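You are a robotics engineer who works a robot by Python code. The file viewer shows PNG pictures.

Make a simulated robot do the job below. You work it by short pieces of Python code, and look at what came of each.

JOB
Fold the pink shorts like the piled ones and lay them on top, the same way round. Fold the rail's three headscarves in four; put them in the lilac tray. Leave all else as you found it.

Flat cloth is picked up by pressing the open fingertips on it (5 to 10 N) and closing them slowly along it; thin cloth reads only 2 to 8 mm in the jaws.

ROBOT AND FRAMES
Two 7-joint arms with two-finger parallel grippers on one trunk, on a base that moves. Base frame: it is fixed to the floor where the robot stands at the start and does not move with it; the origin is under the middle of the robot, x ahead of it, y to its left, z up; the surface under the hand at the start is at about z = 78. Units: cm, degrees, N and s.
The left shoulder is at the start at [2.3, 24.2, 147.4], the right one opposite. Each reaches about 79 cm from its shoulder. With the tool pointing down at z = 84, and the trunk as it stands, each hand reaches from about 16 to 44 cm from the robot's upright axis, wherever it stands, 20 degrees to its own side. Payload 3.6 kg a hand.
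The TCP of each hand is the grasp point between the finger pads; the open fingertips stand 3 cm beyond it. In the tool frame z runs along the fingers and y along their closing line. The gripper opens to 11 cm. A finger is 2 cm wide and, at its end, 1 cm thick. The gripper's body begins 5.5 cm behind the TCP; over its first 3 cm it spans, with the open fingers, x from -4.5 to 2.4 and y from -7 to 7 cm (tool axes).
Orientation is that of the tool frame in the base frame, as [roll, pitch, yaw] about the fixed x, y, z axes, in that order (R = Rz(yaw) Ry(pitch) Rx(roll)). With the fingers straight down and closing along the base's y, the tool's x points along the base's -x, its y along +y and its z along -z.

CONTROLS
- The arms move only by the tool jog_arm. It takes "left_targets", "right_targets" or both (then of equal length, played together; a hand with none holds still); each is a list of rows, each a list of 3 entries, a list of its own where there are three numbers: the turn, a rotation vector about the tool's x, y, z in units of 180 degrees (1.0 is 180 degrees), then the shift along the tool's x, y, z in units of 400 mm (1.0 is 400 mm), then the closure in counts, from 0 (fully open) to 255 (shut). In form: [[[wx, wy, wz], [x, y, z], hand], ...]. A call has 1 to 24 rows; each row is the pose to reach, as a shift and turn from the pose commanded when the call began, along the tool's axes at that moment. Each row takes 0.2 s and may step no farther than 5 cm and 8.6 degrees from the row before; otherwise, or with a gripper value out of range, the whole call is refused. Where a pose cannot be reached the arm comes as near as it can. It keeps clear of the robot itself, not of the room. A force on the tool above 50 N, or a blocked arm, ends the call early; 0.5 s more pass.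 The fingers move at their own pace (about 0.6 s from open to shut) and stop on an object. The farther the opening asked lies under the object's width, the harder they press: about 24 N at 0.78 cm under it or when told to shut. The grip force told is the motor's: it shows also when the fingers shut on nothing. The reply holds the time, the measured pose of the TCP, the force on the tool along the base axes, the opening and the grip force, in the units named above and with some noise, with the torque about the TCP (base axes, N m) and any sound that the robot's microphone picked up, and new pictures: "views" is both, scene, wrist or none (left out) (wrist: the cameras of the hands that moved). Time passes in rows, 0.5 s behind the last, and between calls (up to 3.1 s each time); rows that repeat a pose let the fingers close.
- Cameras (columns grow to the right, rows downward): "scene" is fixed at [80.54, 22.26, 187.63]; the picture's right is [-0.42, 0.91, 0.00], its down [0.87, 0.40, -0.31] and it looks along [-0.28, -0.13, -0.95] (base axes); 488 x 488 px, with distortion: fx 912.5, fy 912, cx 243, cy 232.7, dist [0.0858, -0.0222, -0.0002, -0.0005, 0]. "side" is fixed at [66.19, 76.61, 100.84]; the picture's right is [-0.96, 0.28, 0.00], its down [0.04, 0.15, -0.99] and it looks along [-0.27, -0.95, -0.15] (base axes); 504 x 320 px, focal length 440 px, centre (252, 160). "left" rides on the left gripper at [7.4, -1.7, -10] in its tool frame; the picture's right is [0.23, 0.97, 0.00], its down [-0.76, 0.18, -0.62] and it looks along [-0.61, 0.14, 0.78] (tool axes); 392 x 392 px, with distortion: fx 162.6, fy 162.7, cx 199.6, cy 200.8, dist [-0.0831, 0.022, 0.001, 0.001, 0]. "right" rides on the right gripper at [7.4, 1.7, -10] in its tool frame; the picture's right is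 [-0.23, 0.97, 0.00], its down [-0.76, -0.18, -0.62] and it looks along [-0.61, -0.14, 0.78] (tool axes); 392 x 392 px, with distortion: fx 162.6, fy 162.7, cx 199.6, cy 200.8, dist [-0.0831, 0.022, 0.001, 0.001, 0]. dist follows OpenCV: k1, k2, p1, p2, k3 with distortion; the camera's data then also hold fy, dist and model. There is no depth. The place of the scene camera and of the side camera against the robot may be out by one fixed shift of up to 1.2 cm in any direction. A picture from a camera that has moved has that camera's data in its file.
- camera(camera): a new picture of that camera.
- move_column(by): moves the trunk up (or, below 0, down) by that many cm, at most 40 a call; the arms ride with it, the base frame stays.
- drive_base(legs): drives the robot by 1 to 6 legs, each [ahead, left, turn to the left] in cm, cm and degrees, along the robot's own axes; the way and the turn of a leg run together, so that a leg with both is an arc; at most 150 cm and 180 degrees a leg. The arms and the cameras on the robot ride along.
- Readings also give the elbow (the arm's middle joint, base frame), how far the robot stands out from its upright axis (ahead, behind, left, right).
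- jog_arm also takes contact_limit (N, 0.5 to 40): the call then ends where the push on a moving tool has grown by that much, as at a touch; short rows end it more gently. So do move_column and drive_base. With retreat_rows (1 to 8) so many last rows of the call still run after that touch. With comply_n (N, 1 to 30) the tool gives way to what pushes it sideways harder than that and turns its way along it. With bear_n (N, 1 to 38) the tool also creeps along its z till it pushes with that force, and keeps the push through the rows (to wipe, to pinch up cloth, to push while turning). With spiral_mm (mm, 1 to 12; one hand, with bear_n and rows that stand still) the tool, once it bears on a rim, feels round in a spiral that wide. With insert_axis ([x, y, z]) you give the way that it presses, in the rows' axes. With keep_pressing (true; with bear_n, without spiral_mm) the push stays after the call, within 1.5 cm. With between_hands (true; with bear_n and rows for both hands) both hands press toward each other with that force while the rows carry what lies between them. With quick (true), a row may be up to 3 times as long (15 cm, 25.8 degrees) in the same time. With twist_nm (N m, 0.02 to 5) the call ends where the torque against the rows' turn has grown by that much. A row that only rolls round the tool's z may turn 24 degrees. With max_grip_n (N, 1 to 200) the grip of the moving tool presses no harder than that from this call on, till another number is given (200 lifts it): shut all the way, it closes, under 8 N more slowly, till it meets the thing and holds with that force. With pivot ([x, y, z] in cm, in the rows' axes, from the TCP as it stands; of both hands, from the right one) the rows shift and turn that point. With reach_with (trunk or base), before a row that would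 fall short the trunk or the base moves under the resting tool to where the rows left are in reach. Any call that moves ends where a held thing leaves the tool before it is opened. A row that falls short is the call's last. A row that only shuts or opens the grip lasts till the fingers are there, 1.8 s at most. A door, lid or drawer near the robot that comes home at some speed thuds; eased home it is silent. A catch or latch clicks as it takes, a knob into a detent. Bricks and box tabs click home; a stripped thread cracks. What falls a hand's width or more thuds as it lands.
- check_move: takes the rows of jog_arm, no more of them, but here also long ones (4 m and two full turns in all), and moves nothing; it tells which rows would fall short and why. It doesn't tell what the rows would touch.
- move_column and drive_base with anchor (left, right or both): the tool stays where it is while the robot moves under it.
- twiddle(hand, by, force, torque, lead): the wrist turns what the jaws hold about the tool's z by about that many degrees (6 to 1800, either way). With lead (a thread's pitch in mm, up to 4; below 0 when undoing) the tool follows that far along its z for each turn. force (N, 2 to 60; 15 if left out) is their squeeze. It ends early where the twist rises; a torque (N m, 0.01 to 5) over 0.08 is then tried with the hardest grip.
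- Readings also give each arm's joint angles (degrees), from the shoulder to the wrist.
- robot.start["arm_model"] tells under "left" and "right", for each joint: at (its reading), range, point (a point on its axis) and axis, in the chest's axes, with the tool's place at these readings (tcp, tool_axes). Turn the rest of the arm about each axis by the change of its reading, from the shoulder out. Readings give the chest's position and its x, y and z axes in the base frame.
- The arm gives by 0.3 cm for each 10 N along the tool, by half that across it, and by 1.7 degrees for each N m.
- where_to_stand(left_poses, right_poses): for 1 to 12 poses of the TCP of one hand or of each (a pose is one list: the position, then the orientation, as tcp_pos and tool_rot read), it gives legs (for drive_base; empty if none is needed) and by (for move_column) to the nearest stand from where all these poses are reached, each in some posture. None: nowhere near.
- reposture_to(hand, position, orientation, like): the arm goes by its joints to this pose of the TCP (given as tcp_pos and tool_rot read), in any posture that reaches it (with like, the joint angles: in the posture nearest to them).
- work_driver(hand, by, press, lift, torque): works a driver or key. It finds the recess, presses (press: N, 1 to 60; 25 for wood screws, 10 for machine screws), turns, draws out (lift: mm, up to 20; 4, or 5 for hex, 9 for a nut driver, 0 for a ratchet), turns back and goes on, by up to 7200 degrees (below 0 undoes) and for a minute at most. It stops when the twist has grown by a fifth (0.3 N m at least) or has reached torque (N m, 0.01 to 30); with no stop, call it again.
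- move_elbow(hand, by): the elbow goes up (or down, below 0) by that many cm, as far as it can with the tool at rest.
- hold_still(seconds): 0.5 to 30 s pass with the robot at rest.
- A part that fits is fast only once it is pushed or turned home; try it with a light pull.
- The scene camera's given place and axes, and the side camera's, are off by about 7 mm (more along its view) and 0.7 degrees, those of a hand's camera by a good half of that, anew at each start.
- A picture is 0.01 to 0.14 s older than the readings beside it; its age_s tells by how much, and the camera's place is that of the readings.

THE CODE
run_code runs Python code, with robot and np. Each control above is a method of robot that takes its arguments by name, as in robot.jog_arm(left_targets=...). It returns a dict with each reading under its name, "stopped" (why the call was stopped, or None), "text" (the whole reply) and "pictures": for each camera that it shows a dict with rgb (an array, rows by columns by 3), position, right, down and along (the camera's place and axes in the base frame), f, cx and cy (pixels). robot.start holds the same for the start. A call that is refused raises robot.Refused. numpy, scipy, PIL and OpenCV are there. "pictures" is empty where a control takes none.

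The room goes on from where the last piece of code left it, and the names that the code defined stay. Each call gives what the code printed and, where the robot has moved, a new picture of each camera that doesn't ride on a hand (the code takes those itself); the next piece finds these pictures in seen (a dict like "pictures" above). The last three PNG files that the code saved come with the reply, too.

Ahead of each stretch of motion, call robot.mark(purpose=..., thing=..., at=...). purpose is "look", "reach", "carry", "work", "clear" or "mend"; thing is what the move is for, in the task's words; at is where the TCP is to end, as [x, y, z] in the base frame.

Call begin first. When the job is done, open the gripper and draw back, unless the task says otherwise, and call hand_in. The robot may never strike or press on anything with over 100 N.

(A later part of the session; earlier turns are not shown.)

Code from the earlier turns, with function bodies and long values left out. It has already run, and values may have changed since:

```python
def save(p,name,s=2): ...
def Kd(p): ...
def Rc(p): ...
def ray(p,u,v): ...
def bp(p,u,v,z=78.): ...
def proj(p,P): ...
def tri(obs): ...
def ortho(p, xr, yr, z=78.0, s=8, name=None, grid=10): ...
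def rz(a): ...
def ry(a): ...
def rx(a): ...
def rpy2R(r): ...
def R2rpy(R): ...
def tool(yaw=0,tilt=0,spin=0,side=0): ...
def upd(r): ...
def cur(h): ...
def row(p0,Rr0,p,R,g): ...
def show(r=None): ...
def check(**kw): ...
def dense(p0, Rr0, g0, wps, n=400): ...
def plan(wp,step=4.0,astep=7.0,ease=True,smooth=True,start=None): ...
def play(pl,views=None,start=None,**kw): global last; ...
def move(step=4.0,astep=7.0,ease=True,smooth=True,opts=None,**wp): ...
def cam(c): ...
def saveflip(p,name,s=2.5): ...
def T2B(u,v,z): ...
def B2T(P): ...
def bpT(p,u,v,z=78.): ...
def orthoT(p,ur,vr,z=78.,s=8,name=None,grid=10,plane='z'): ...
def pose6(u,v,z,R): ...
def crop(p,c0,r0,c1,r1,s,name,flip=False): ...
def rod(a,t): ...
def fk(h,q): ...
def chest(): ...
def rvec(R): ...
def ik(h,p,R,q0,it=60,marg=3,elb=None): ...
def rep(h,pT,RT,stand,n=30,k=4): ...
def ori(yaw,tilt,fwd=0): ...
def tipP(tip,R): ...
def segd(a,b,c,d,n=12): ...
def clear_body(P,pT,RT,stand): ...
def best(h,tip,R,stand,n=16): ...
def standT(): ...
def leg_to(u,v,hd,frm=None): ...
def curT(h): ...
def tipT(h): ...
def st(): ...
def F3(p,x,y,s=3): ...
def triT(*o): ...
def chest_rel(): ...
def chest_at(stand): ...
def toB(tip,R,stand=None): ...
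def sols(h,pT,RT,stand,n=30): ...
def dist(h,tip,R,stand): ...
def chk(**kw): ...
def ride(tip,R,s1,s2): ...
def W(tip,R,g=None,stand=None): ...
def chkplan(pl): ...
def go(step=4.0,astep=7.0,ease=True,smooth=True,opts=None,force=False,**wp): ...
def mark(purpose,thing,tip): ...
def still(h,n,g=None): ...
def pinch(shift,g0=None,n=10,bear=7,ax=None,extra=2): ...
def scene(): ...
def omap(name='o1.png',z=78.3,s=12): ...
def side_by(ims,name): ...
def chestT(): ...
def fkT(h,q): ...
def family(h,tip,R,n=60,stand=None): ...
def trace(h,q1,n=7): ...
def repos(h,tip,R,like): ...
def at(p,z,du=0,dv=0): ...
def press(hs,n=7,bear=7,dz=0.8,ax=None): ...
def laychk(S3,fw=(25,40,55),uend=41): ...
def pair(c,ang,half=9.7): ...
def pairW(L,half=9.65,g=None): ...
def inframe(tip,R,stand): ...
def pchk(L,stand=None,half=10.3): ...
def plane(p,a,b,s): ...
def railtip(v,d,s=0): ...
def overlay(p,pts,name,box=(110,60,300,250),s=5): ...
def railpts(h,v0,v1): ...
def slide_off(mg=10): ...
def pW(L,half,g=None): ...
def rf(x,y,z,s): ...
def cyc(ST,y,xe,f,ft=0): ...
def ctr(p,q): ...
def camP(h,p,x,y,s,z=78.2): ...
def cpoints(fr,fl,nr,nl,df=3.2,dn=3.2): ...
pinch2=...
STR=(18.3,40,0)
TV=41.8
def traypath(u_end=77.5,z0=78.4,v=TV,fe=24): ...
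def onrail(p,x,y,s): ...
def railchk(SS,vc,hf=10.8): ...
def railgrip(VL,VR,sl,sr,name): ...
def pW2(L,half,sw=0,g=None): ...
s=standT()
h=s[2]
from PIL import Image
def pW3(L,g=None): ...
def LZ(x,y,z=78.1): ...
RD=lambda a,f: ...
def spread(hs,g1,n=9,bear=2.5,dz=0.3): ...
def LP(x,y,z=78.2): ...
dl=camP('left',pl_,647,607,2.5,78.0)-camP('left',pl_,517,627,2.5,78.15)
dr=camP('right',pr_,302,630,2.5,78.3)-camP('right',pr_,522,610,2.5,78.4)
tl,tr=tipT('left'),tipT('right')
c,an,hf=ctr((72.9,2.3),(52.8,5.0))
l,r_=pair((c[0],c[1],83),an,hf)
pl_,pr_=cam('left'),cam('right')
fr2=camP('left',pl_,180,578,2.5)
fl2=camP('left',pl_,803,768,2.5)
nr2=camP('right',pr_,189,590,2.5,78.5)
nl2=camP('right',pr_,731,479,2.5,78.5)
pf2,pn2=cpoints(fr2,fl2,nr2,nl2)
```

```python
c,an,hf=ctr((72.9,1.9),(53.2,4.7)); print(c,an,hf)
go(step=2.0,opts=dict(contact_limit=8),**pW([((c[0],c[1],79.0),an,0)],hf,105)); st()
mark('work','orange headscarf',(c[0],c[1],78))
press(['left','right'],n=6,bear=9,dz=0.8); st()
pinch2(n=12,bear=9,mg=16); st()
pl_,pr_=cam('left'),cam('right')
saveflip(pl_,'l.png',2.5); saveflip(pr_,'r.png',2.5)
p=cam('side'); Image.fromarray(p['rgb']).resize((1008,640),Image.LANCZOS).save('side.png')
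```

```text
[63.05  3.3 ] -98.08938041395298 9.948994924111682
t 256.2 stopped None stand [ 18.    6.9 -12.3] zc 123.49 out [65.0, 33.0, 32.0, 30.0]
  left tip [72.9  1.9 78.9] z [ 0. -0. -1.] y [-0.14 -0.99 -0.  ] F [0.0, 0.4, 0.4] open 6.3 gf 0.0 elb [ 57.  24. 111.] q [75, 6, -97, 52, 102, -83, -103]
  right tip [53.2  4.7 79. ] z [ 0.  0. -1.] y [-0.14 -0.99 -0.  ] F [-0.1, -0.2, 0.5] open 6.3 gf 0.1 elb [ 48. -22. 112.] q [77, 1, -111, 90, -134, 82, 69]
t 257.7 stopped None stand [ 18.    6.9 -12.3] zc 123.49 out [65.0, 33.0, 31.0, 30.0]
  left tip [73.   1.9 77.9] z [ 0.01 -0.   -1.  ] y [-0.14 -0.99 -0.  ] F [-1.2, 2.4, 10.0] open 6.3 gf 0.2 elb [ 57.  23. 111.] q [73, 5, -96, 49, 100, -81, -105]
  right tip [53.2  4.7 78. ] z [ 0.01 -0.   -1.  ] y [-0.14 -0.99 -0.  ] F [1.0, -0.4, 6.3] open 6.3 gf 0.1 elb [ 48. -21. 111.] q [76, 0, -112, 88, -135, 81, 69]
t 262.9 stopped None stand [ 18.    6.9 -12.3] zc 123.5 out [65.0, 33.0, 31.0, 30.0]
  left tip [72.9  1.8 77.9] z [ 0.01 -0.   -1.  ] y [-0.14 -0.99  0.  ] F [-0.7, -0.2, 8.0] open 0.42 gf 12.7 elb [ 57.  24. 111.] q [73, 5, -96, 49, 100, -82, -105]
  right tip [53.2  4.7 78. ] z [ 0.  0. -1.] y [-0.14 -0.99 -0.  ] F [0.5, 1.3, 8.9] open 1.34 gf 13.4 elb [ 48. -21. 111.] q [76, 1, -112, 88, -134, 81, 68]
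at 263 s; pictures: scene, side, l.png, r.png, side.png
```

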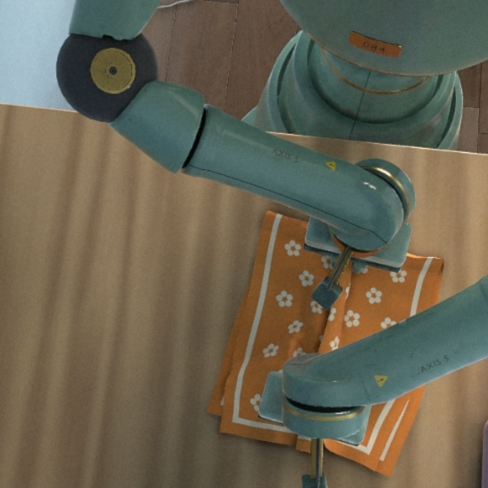

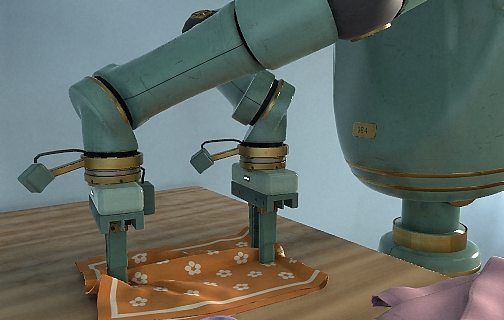

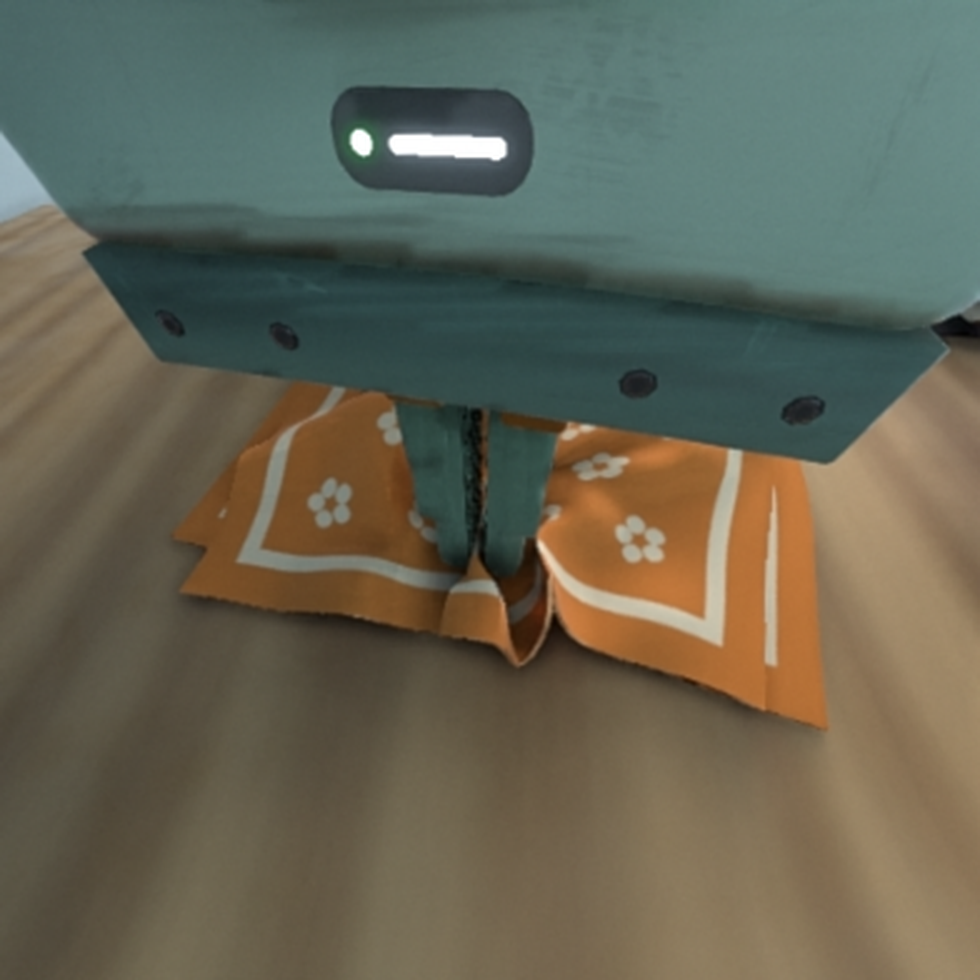

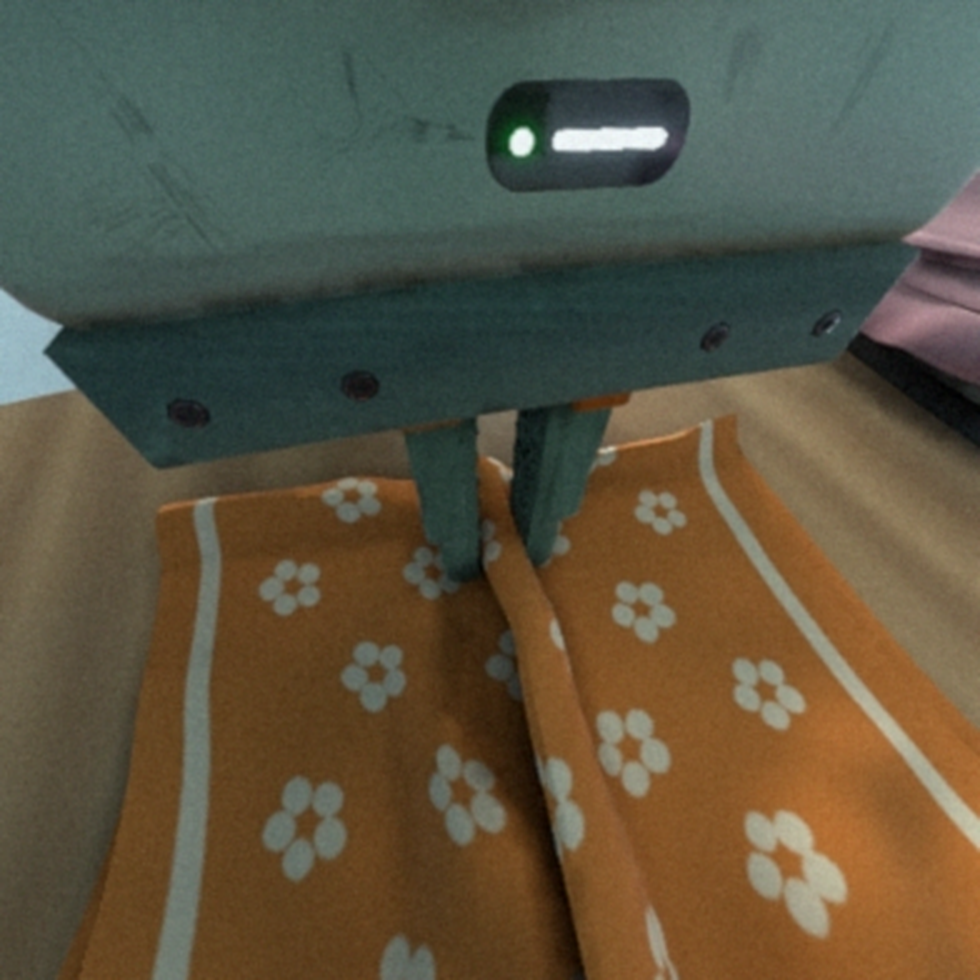

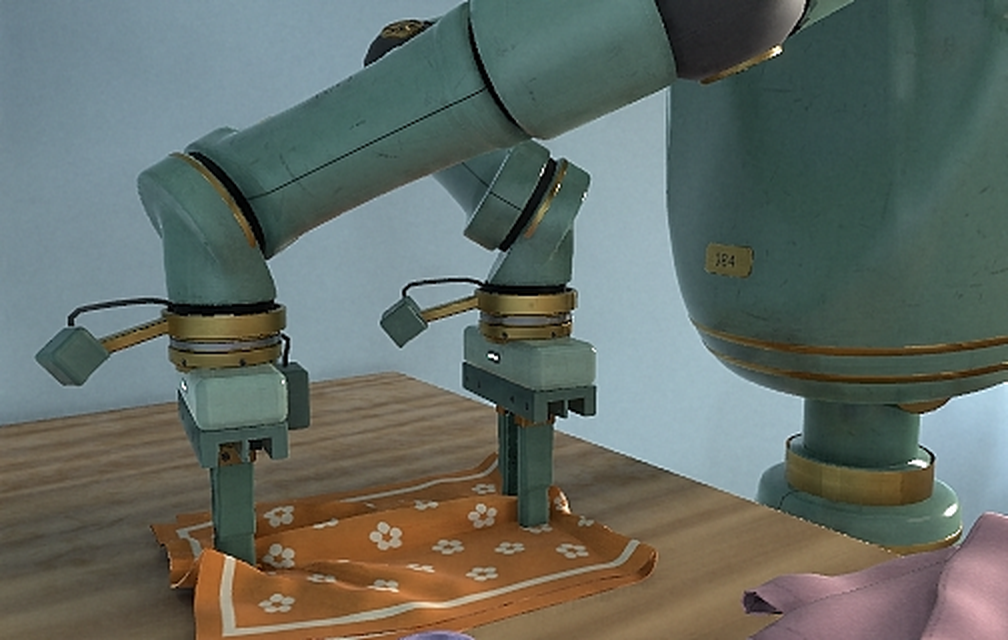

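```python
upd(robot.jog_arm(left_targets=still('left',2,255),right_targets=still('right',2,255),max_grip_n=24)); st()
mark('work','orange headscarf',(c[0],c[1],93))
go(step=1.5,**pW([((c[0],c[1],82),an,0)],hf)); st()
pl_,pr_=cam('left'),cam('right')
saveflip(pl_,'l.png',2.5); saveflip(pr_,'r.png',2.5)
p=cam('side'); Image.fromarray(p['rgb']).resize((1008,640),Image.LANCZOS).save('side.png')
```

```text
t 263.4 stopped None stand [ 18.    6.9 -12.3] zc 123.5 out [65.0, 33.0, 31.0, 30.0]
  left tip [72.9  1.8 77.9] z [ 0.01  0.   -1.  ] y [-0.14 -0.99 -0.  ] F [-1.0, 0.0, 8.3] open 0.4 gf 24.0 elb [ 57.  23. 111.] q [73, 5, -96, 49, 100, -82, -105]
  right tip [53.2  4.8 78. ] z [ 0.01 -0.   -1.  ] y [-0.14 -0.99  0.  ] F [0.4, 1.6, 10.3] open 1.24 gf 23.7 elb [ 48. -21. 112.] q [76, 0, -112, 88, -135, 81, 69]
t 264.9 stopped None stand [ 18.    6.9 -12.3] zc 123.51 out [65.0, 33.0, 33.0, 30.0]
  left tip [72.9  2.  81.7] z [-0.  0. -1.] y [-0.14 -0.99 -0.  ] F [-0.1, 0.3, 0.1] open 0.38 gf 24.2 elb [ 58.  25. 113.] q [77, 8, -95, 57, 103, -87, -100]
  right tip [53.2  4.6 81.6] z [-0. -0. -1.] y [-0.14 -0.99  0.  ] F [0.4, 0.1, -0.2] open 0.94 gf 24.6 elb [ 48. -22. 114.] q [80, 2, -110, 93, -133, 85, 69]
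at 265 s; pictures: scene, side, l.png, r.png, side.png
```

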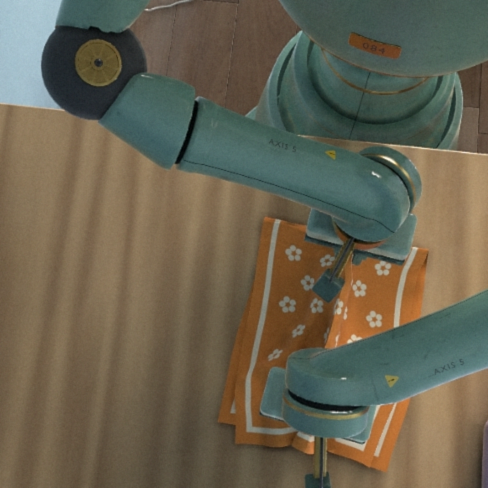

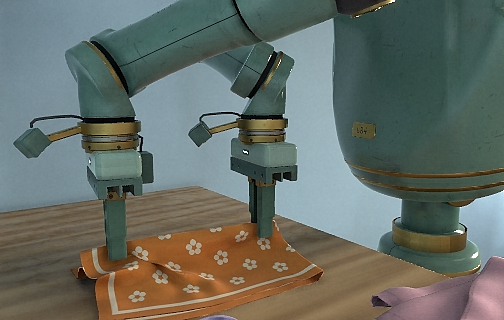

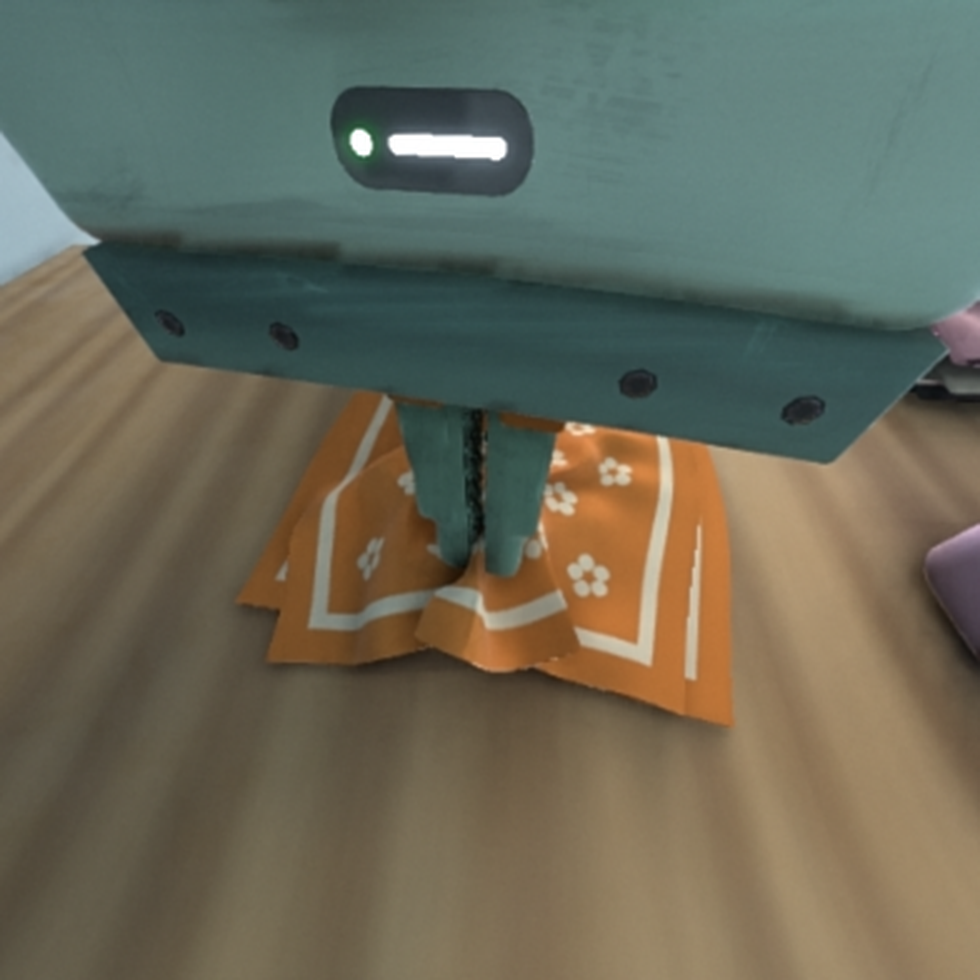

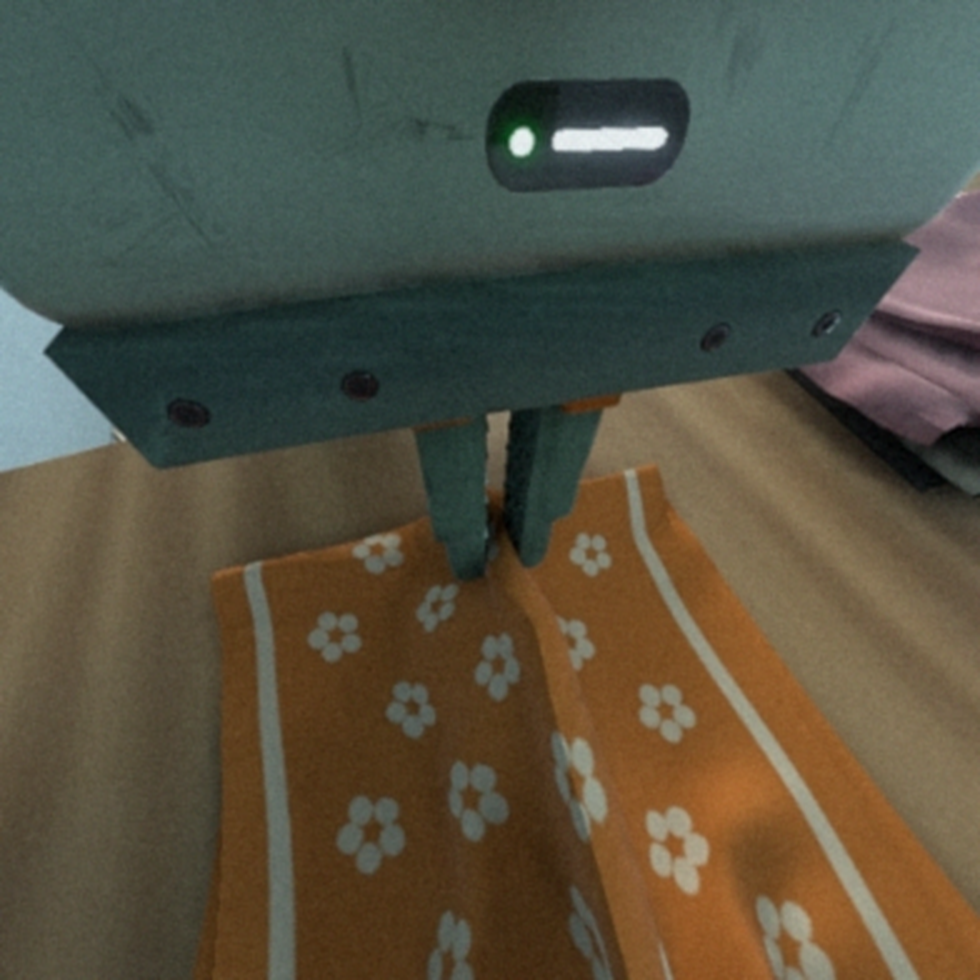

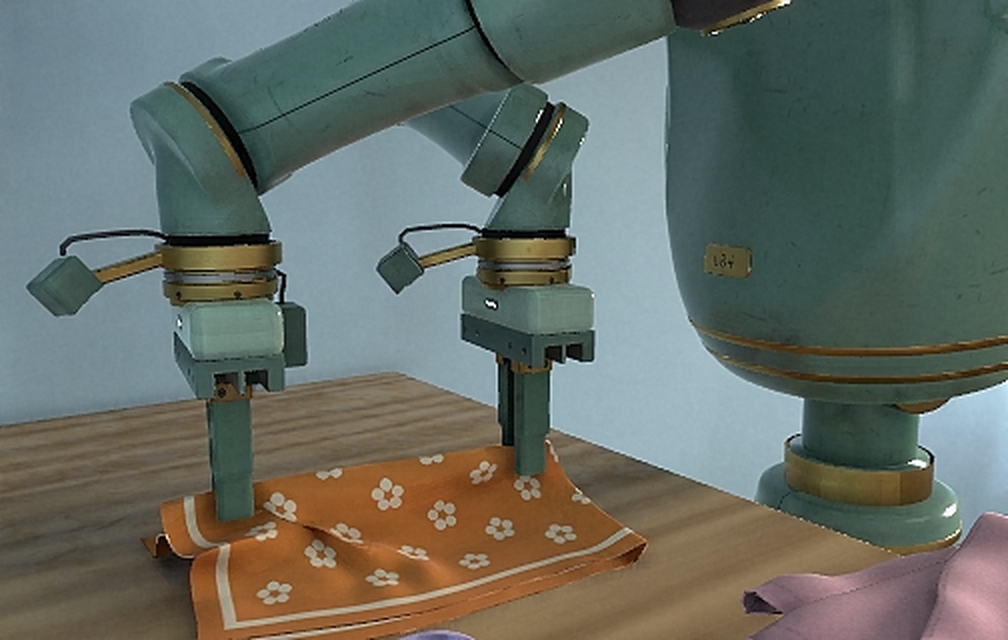

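```python
go(step=2.0,**pW([((c[0]-0.3,c[1],93.5),an,0)],hf)); st()
pl_,pr_=cam('left'),cam('right')
saveflip(pl_,'l.png',2); saveflip(pr_,'r.png',2)
p=cam('side'); Image.fromarray(p['rgb']).resize((1008,640),Image.LANCZOS).save('side.png')
```

```text
t 266.7 stopped None stand [ 18.    6.9 -12.3] zc 123.53 out [64.0, 33.0, 36.0, 30.0]
  left tip [72.5  1.9 93.4] z [-0.  0. -1.] y [-0.14 -0.99  0.  ] F [-0.3, 0.2, -0.1] open 0.38 gf 24.2 elb [ 60.  28. 119.] q [89, 14, -94, 71, 116, -99, -88]
  right tip [52.9  4.6 93.6] z [-0.01 -0.   -1.  ] y [-0.13 -0.99  0.  ] F [0.0, -0.1, 0.0] open 0.94 gf 24.3 elb [ 49. -23. 121.] q [93, 4, -102, 104, -124, 95, 68]
at 268 s; pictures: scene, side, l.png, r.png, side.png
```

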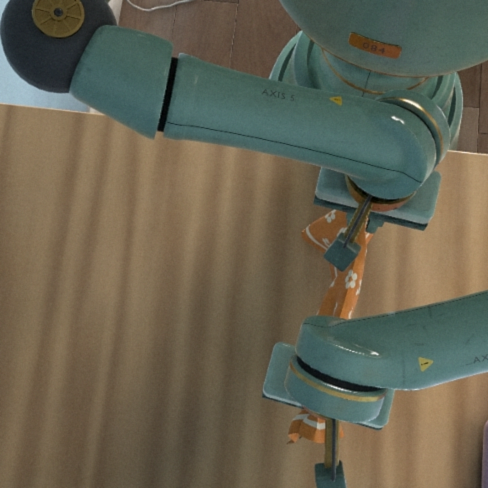

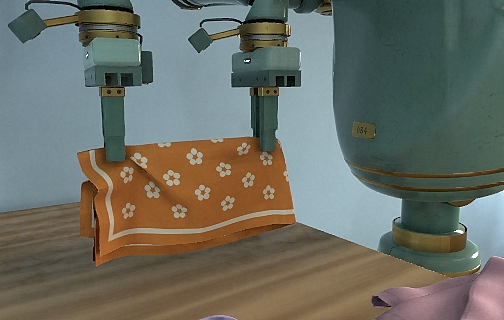

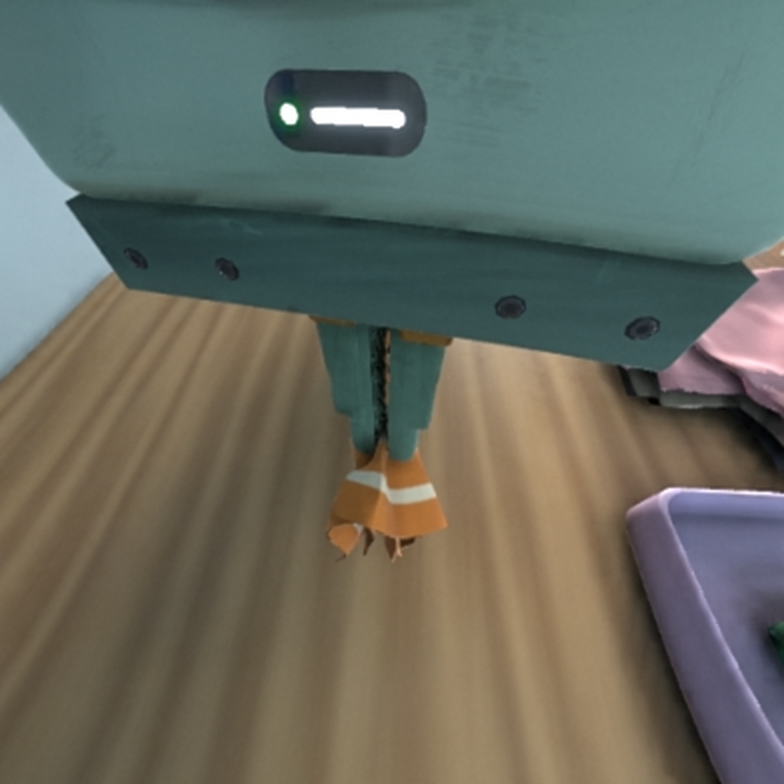

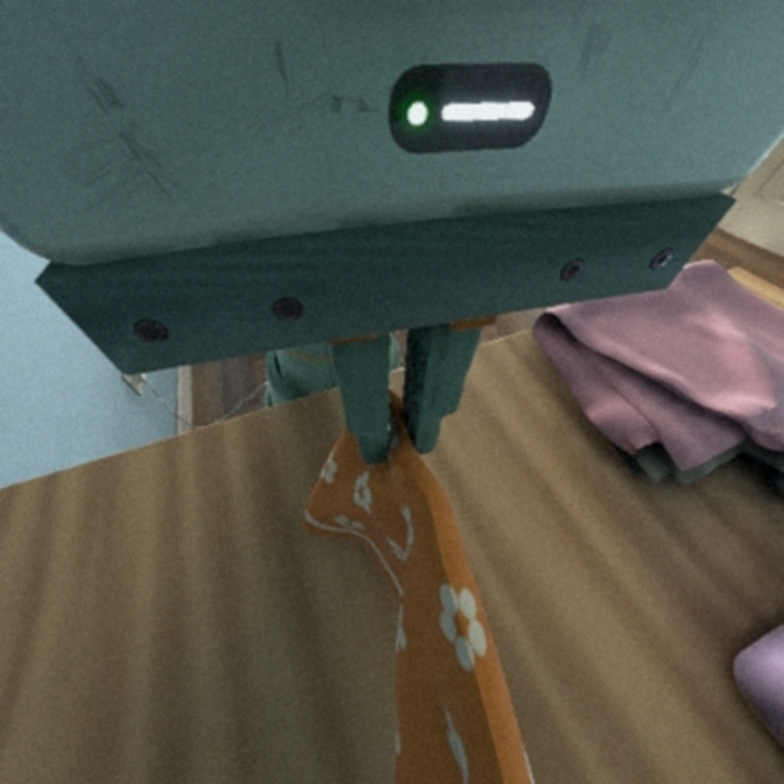

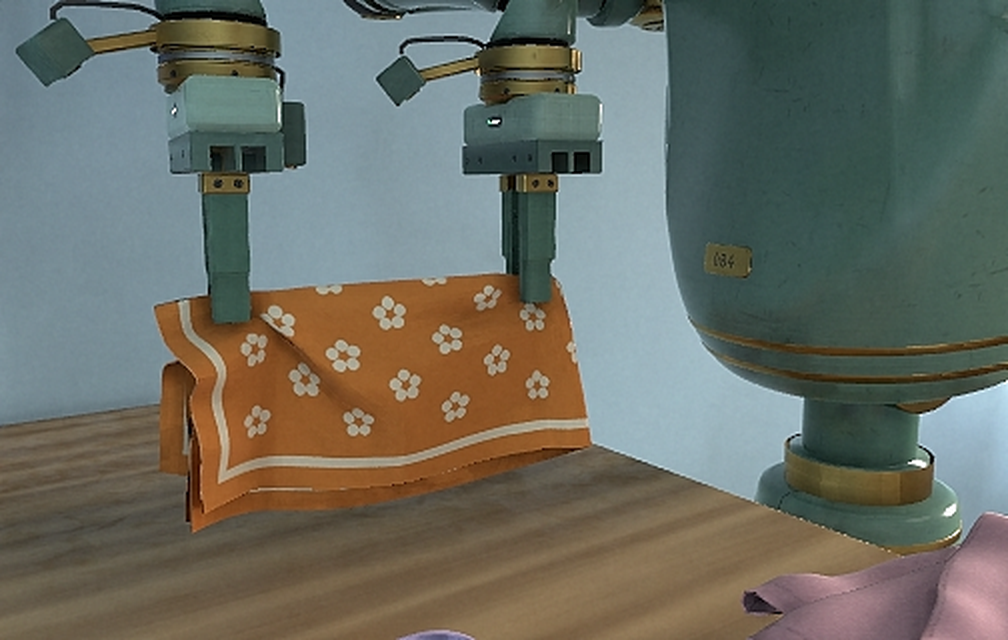

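```python
mark('carry','orange headscarf',(77.5,TV,82))
go(step=3.5,astep=6,**pW([(rf(48,6,98,s),(an+h)/2,6),(rf(52,2,100,s),h,22)],hf)); st()
pl_,pr_=cam('left'),cam('right')
saveflip(pl_,'l.png',2); 
p=cam('scene'); Image.fromarray(p['rgb']).crop((130,250,488,488)).resize((1074,714),Image.LANCZOS).save('sc.png')
a=np.mean([cam('side')['rgb'].astype(float) for i in range(3)],0).astype(np.uint8)
Image.fromarray(a).crop((60,60,260,260)).resize((1000,1000),Image.LANCZOS).save('side.png')
```

```text
t 271.9 stopped None stand [ 18.    6.9 -12.3] zc 123.46 out [54.0, 33.0, 45.0, 41.0]
  left tip [ 71.3   7.5 100. ] z [ 0.37 -0.08 -0.93] y [ 0.91 -0.2   0.37] F [0.4, -1.7, -0.2] open 0.36 gf 23.2 elb [ 59.  37. 126.] q [104, 32, -105, 108, 96, -87, 16]
  right tip [ 67.  -12.   99.9] z [ 0.37 -0.08 -0.92] y [ 0.9  -0.2   0.38] F [-0.3, 2.4, 0.0] open 0.36 gf 15.6 elb [ 45. -33. 131.] q [114, 23, -117, 106, -125, 76, -24]
at 272 s; pictures: scene, side, l.png, sc.png, side.png
```

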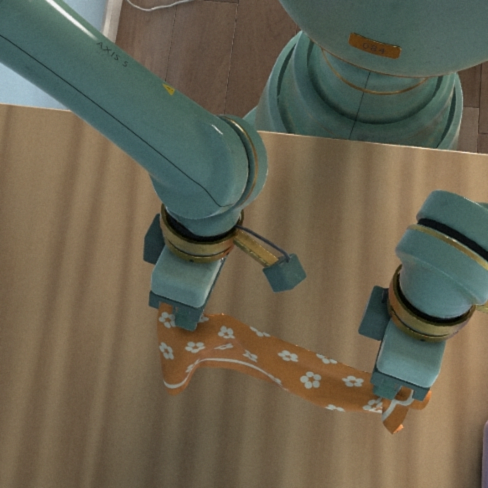

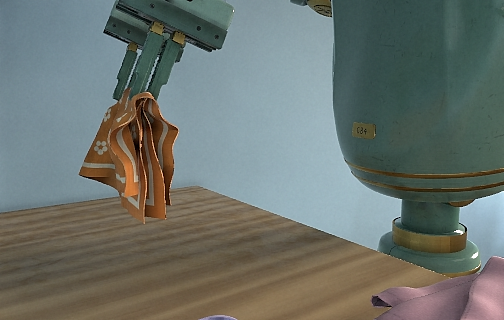

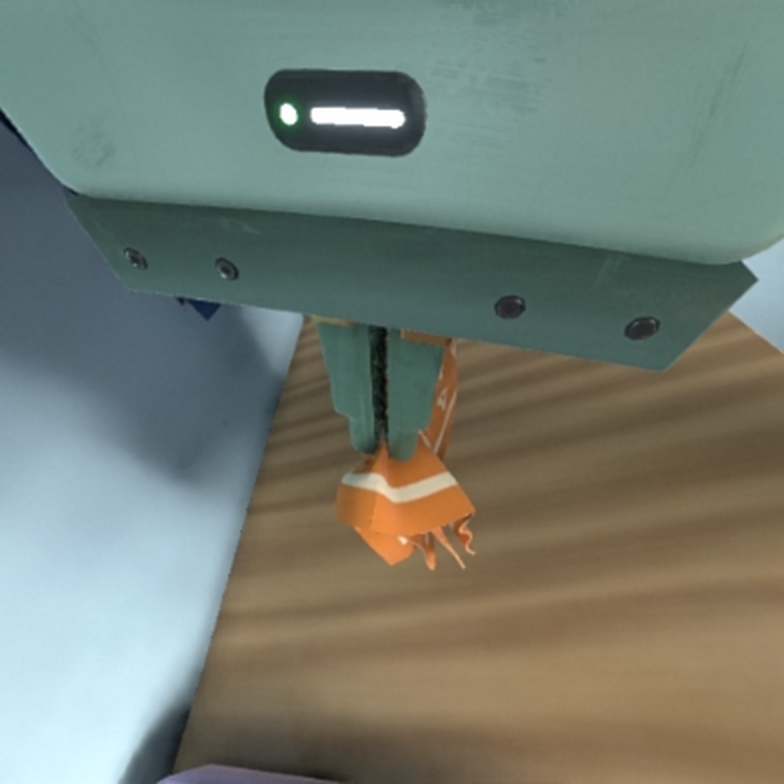

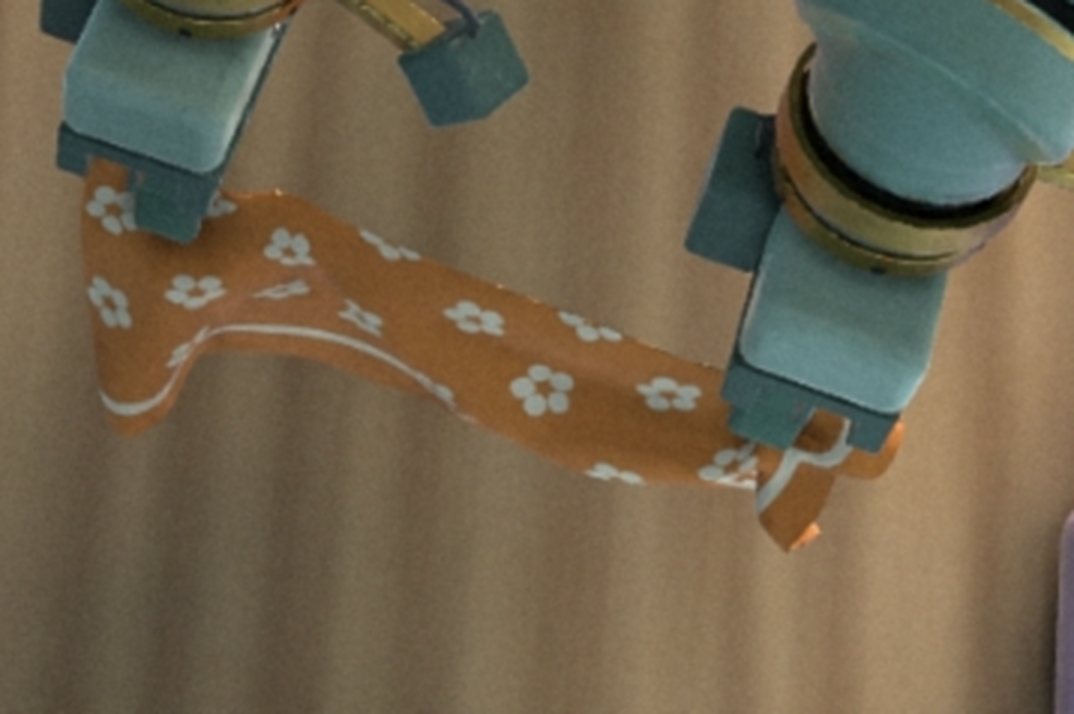

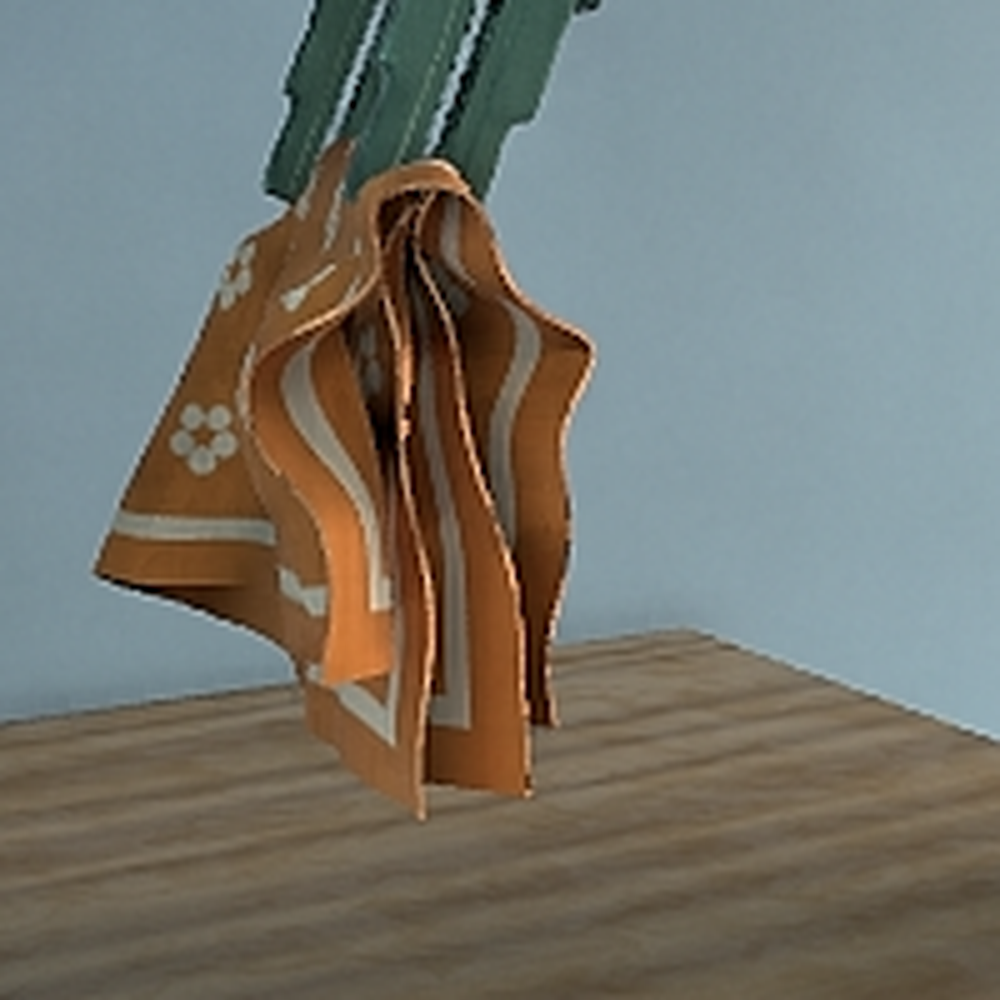

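```python
hf2=hf-0.12
print(pchk([((84,TV,98),0,40),((91,TV,93),0,55),((91,TV,90.8),0,55),((84,TV,88),0,52),((80.3,TV,84.5),0,36),((77.5,TV,81.4),0,24)],STR,hf2))
upd(robot.drive_base(legs=[leg_to(*STR)])); st()
go(step=3.5,astep=6,**pW([((84,TV,98),0,40),((90.7,TV,93.2),0,55)],hf2)); st()
pl_,pr_=cam('left'),cam('right')
saveflip(pl_,'l.png',2.5); saveflip(pr_,'r.png',2.5)
p=cam('side'); Image.fromarray(p['rgb']).resize((1008,640),Image.LANCZOS).save('side.png')
```

```text
every row is in reach
t 275.0 stopped None stand [18.7 40.1  0. ] zc 123.45 out [54.0, 32.0, 45.0, 41.0]
  left tip [ 70.3  51.6 100. ] z [ 0.37 -0.   -0.93] y [ 0.93 -0.    0.37] F [0.6, -1.8, -0.1] open 0.36 gf 24.0 elb [ 52.  78. 126.] q [104, 32, -105, 108, 96, -87, 16]
  right tip [70.2 31.7 99.9] z [ 0.38  0.   -0.92] y [ 0.92 -0.01  0.38] F [-1.2, 1.7, -0.4] open 0.36 gf 15.3 elb [ 53.   6. 131.] q [114, 23, -116, 106, -125, 76, -24]
t 277.3 stopped None stand [18.7 40.1  0. ] zc 123.5 out [73.0, 32.0, 38.0, 35.0]
  left tip [90.7 51.7 93.2] z [ 0.82 -0.   -0.58] y [0.58 0.   0.82] F [0.2, 0.1, -0.1] open 0.36 gf 23.7 elb [ 54.  71. 116.] q [84, 18, -104, 68, 40, -56, 12]
  right tip [90.7 32.1 93.3] z [ 0.82 -0.01 -0.57] y [0.58 0.   0.82] F [0.2, 1.1, 0.6] open 0.34 gf 15.7 elb [ 55.  13. 120.] q [92, 10, -119, 64, -162, 53, -6]
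at 279 s; pictures: scene, side, l.png, r.png, side.png
```

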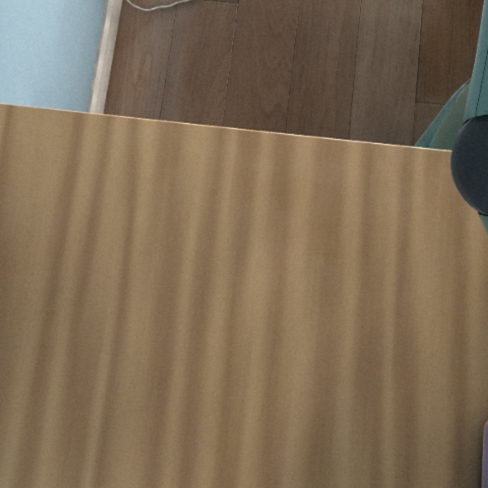

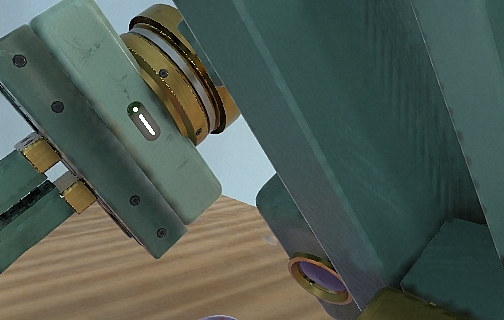

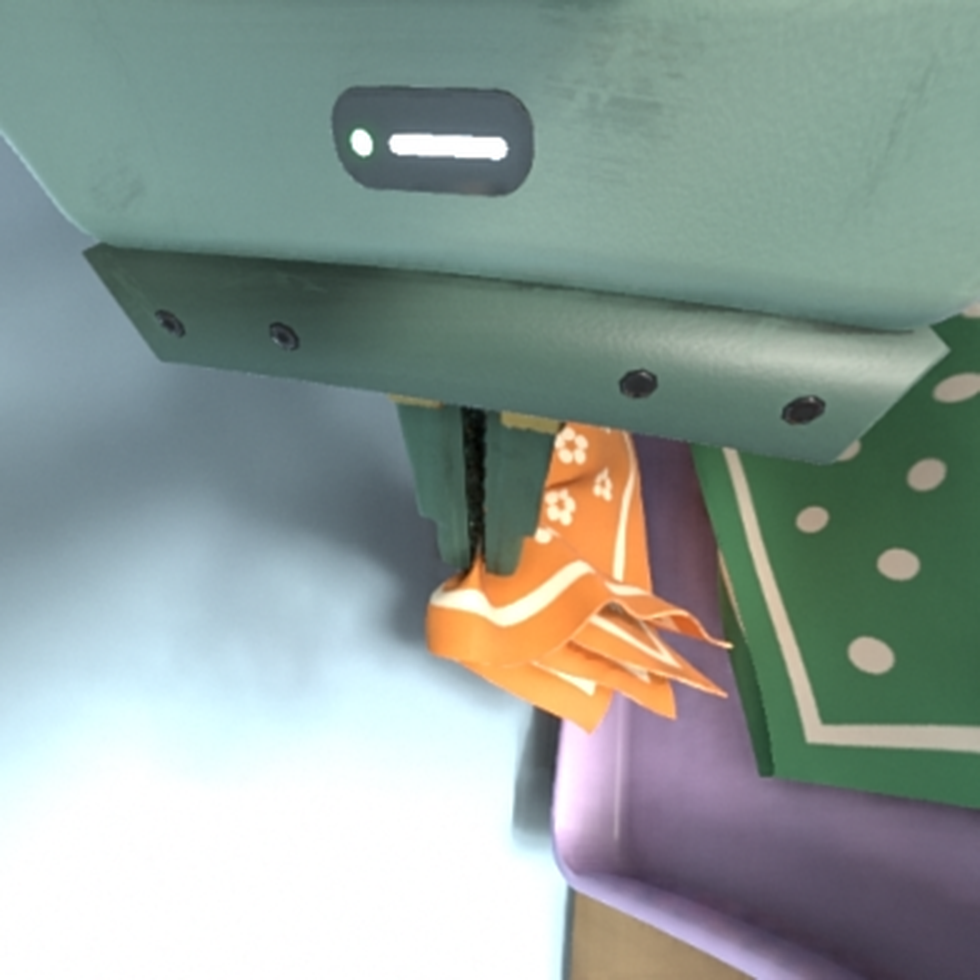

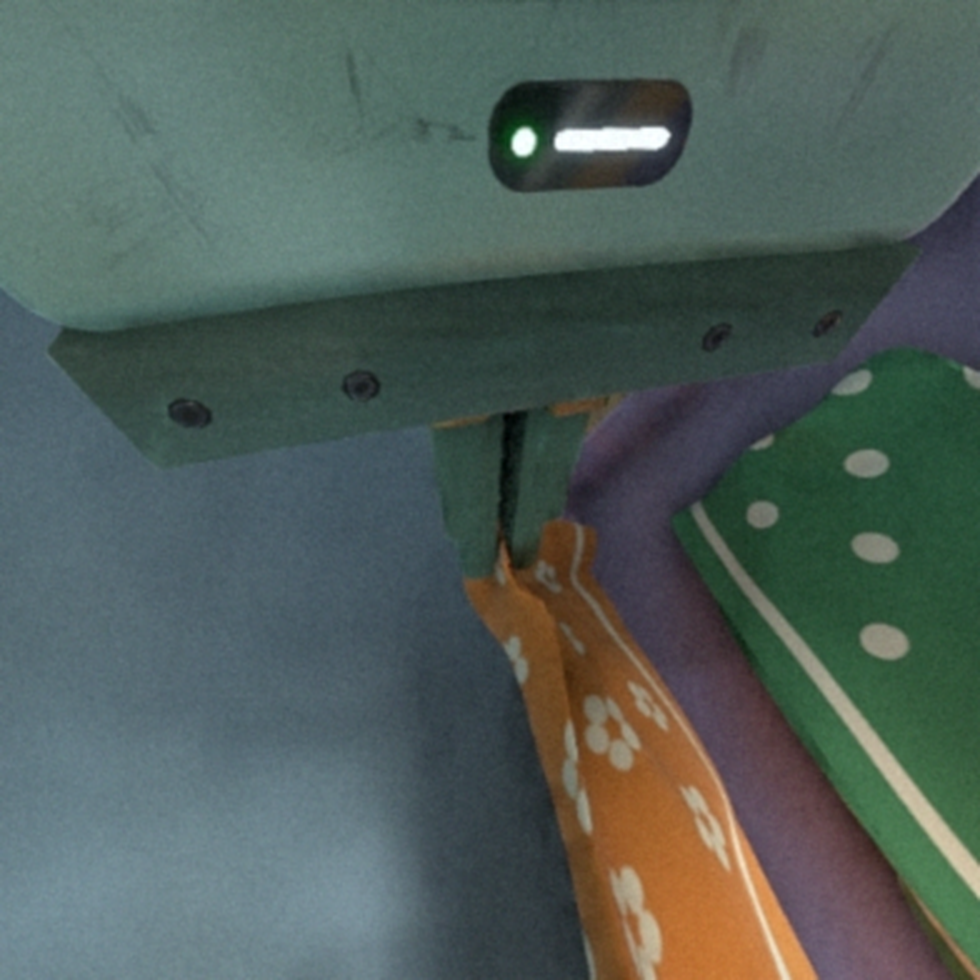

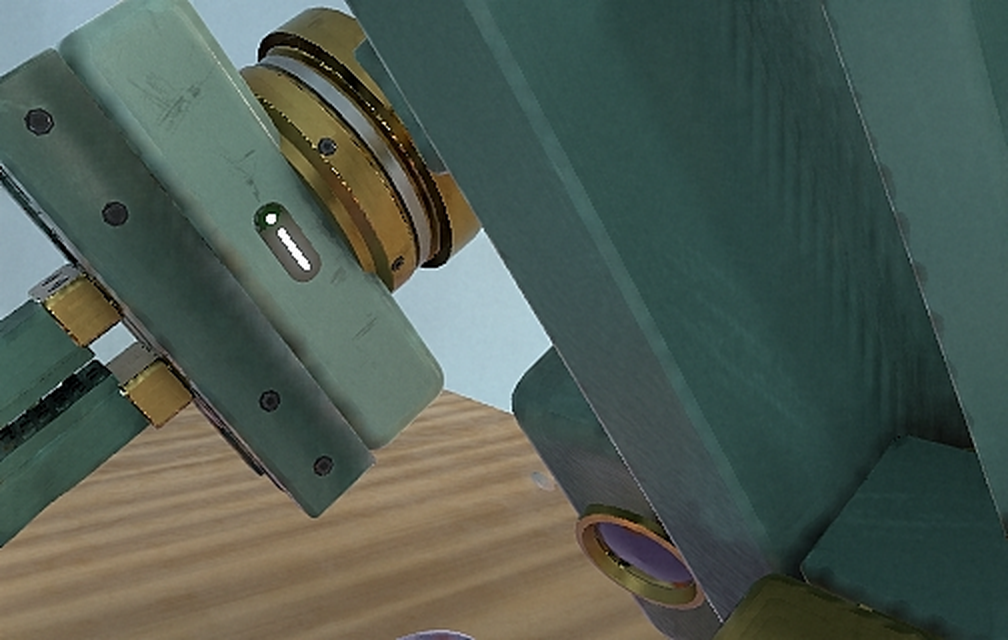

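```python
go(step=1.4,opts=dict(contact_limit=8),**pW([((90.6,TV,90.1),0,55),((88,TV,89.1),0,55),((84.3,TV,87.5),0,52)],hf2)); st()
pl_,pr_=cam('left'),cam('right')
saveflip(pl_,'l.png',2.5); saveflip(pr_,'r.png',2.5)
```

```text
t 283.4 stopped None stand [18.7 40.1  0. ] zc 123.55 out [67.0, 32.0, 40.0, 31.0]
  left tip [84.3 51.6 87.5] z [ 0.79 -0.   -0.61] y [0.61 0.   0.79] F [0.4, -0.1, -0.3] open 0.36 gf 24.1 elb [ 52.  73. 113.] q [78, 22, -106, 80, 34, -63, 22]
  right tip [84.4 31.9 87.5] z [ 0.79  0.   -0.61] y [ 0.61 -0.    0.79] F [-0.2, 1.3, 0.3] open 0.34 gf 15.0 elb [ 56.  16. 122.] q [99, 3, -143, 76, -164, 52, 23]
at 284 s; pictures: scene, side, l.png, r.png
```

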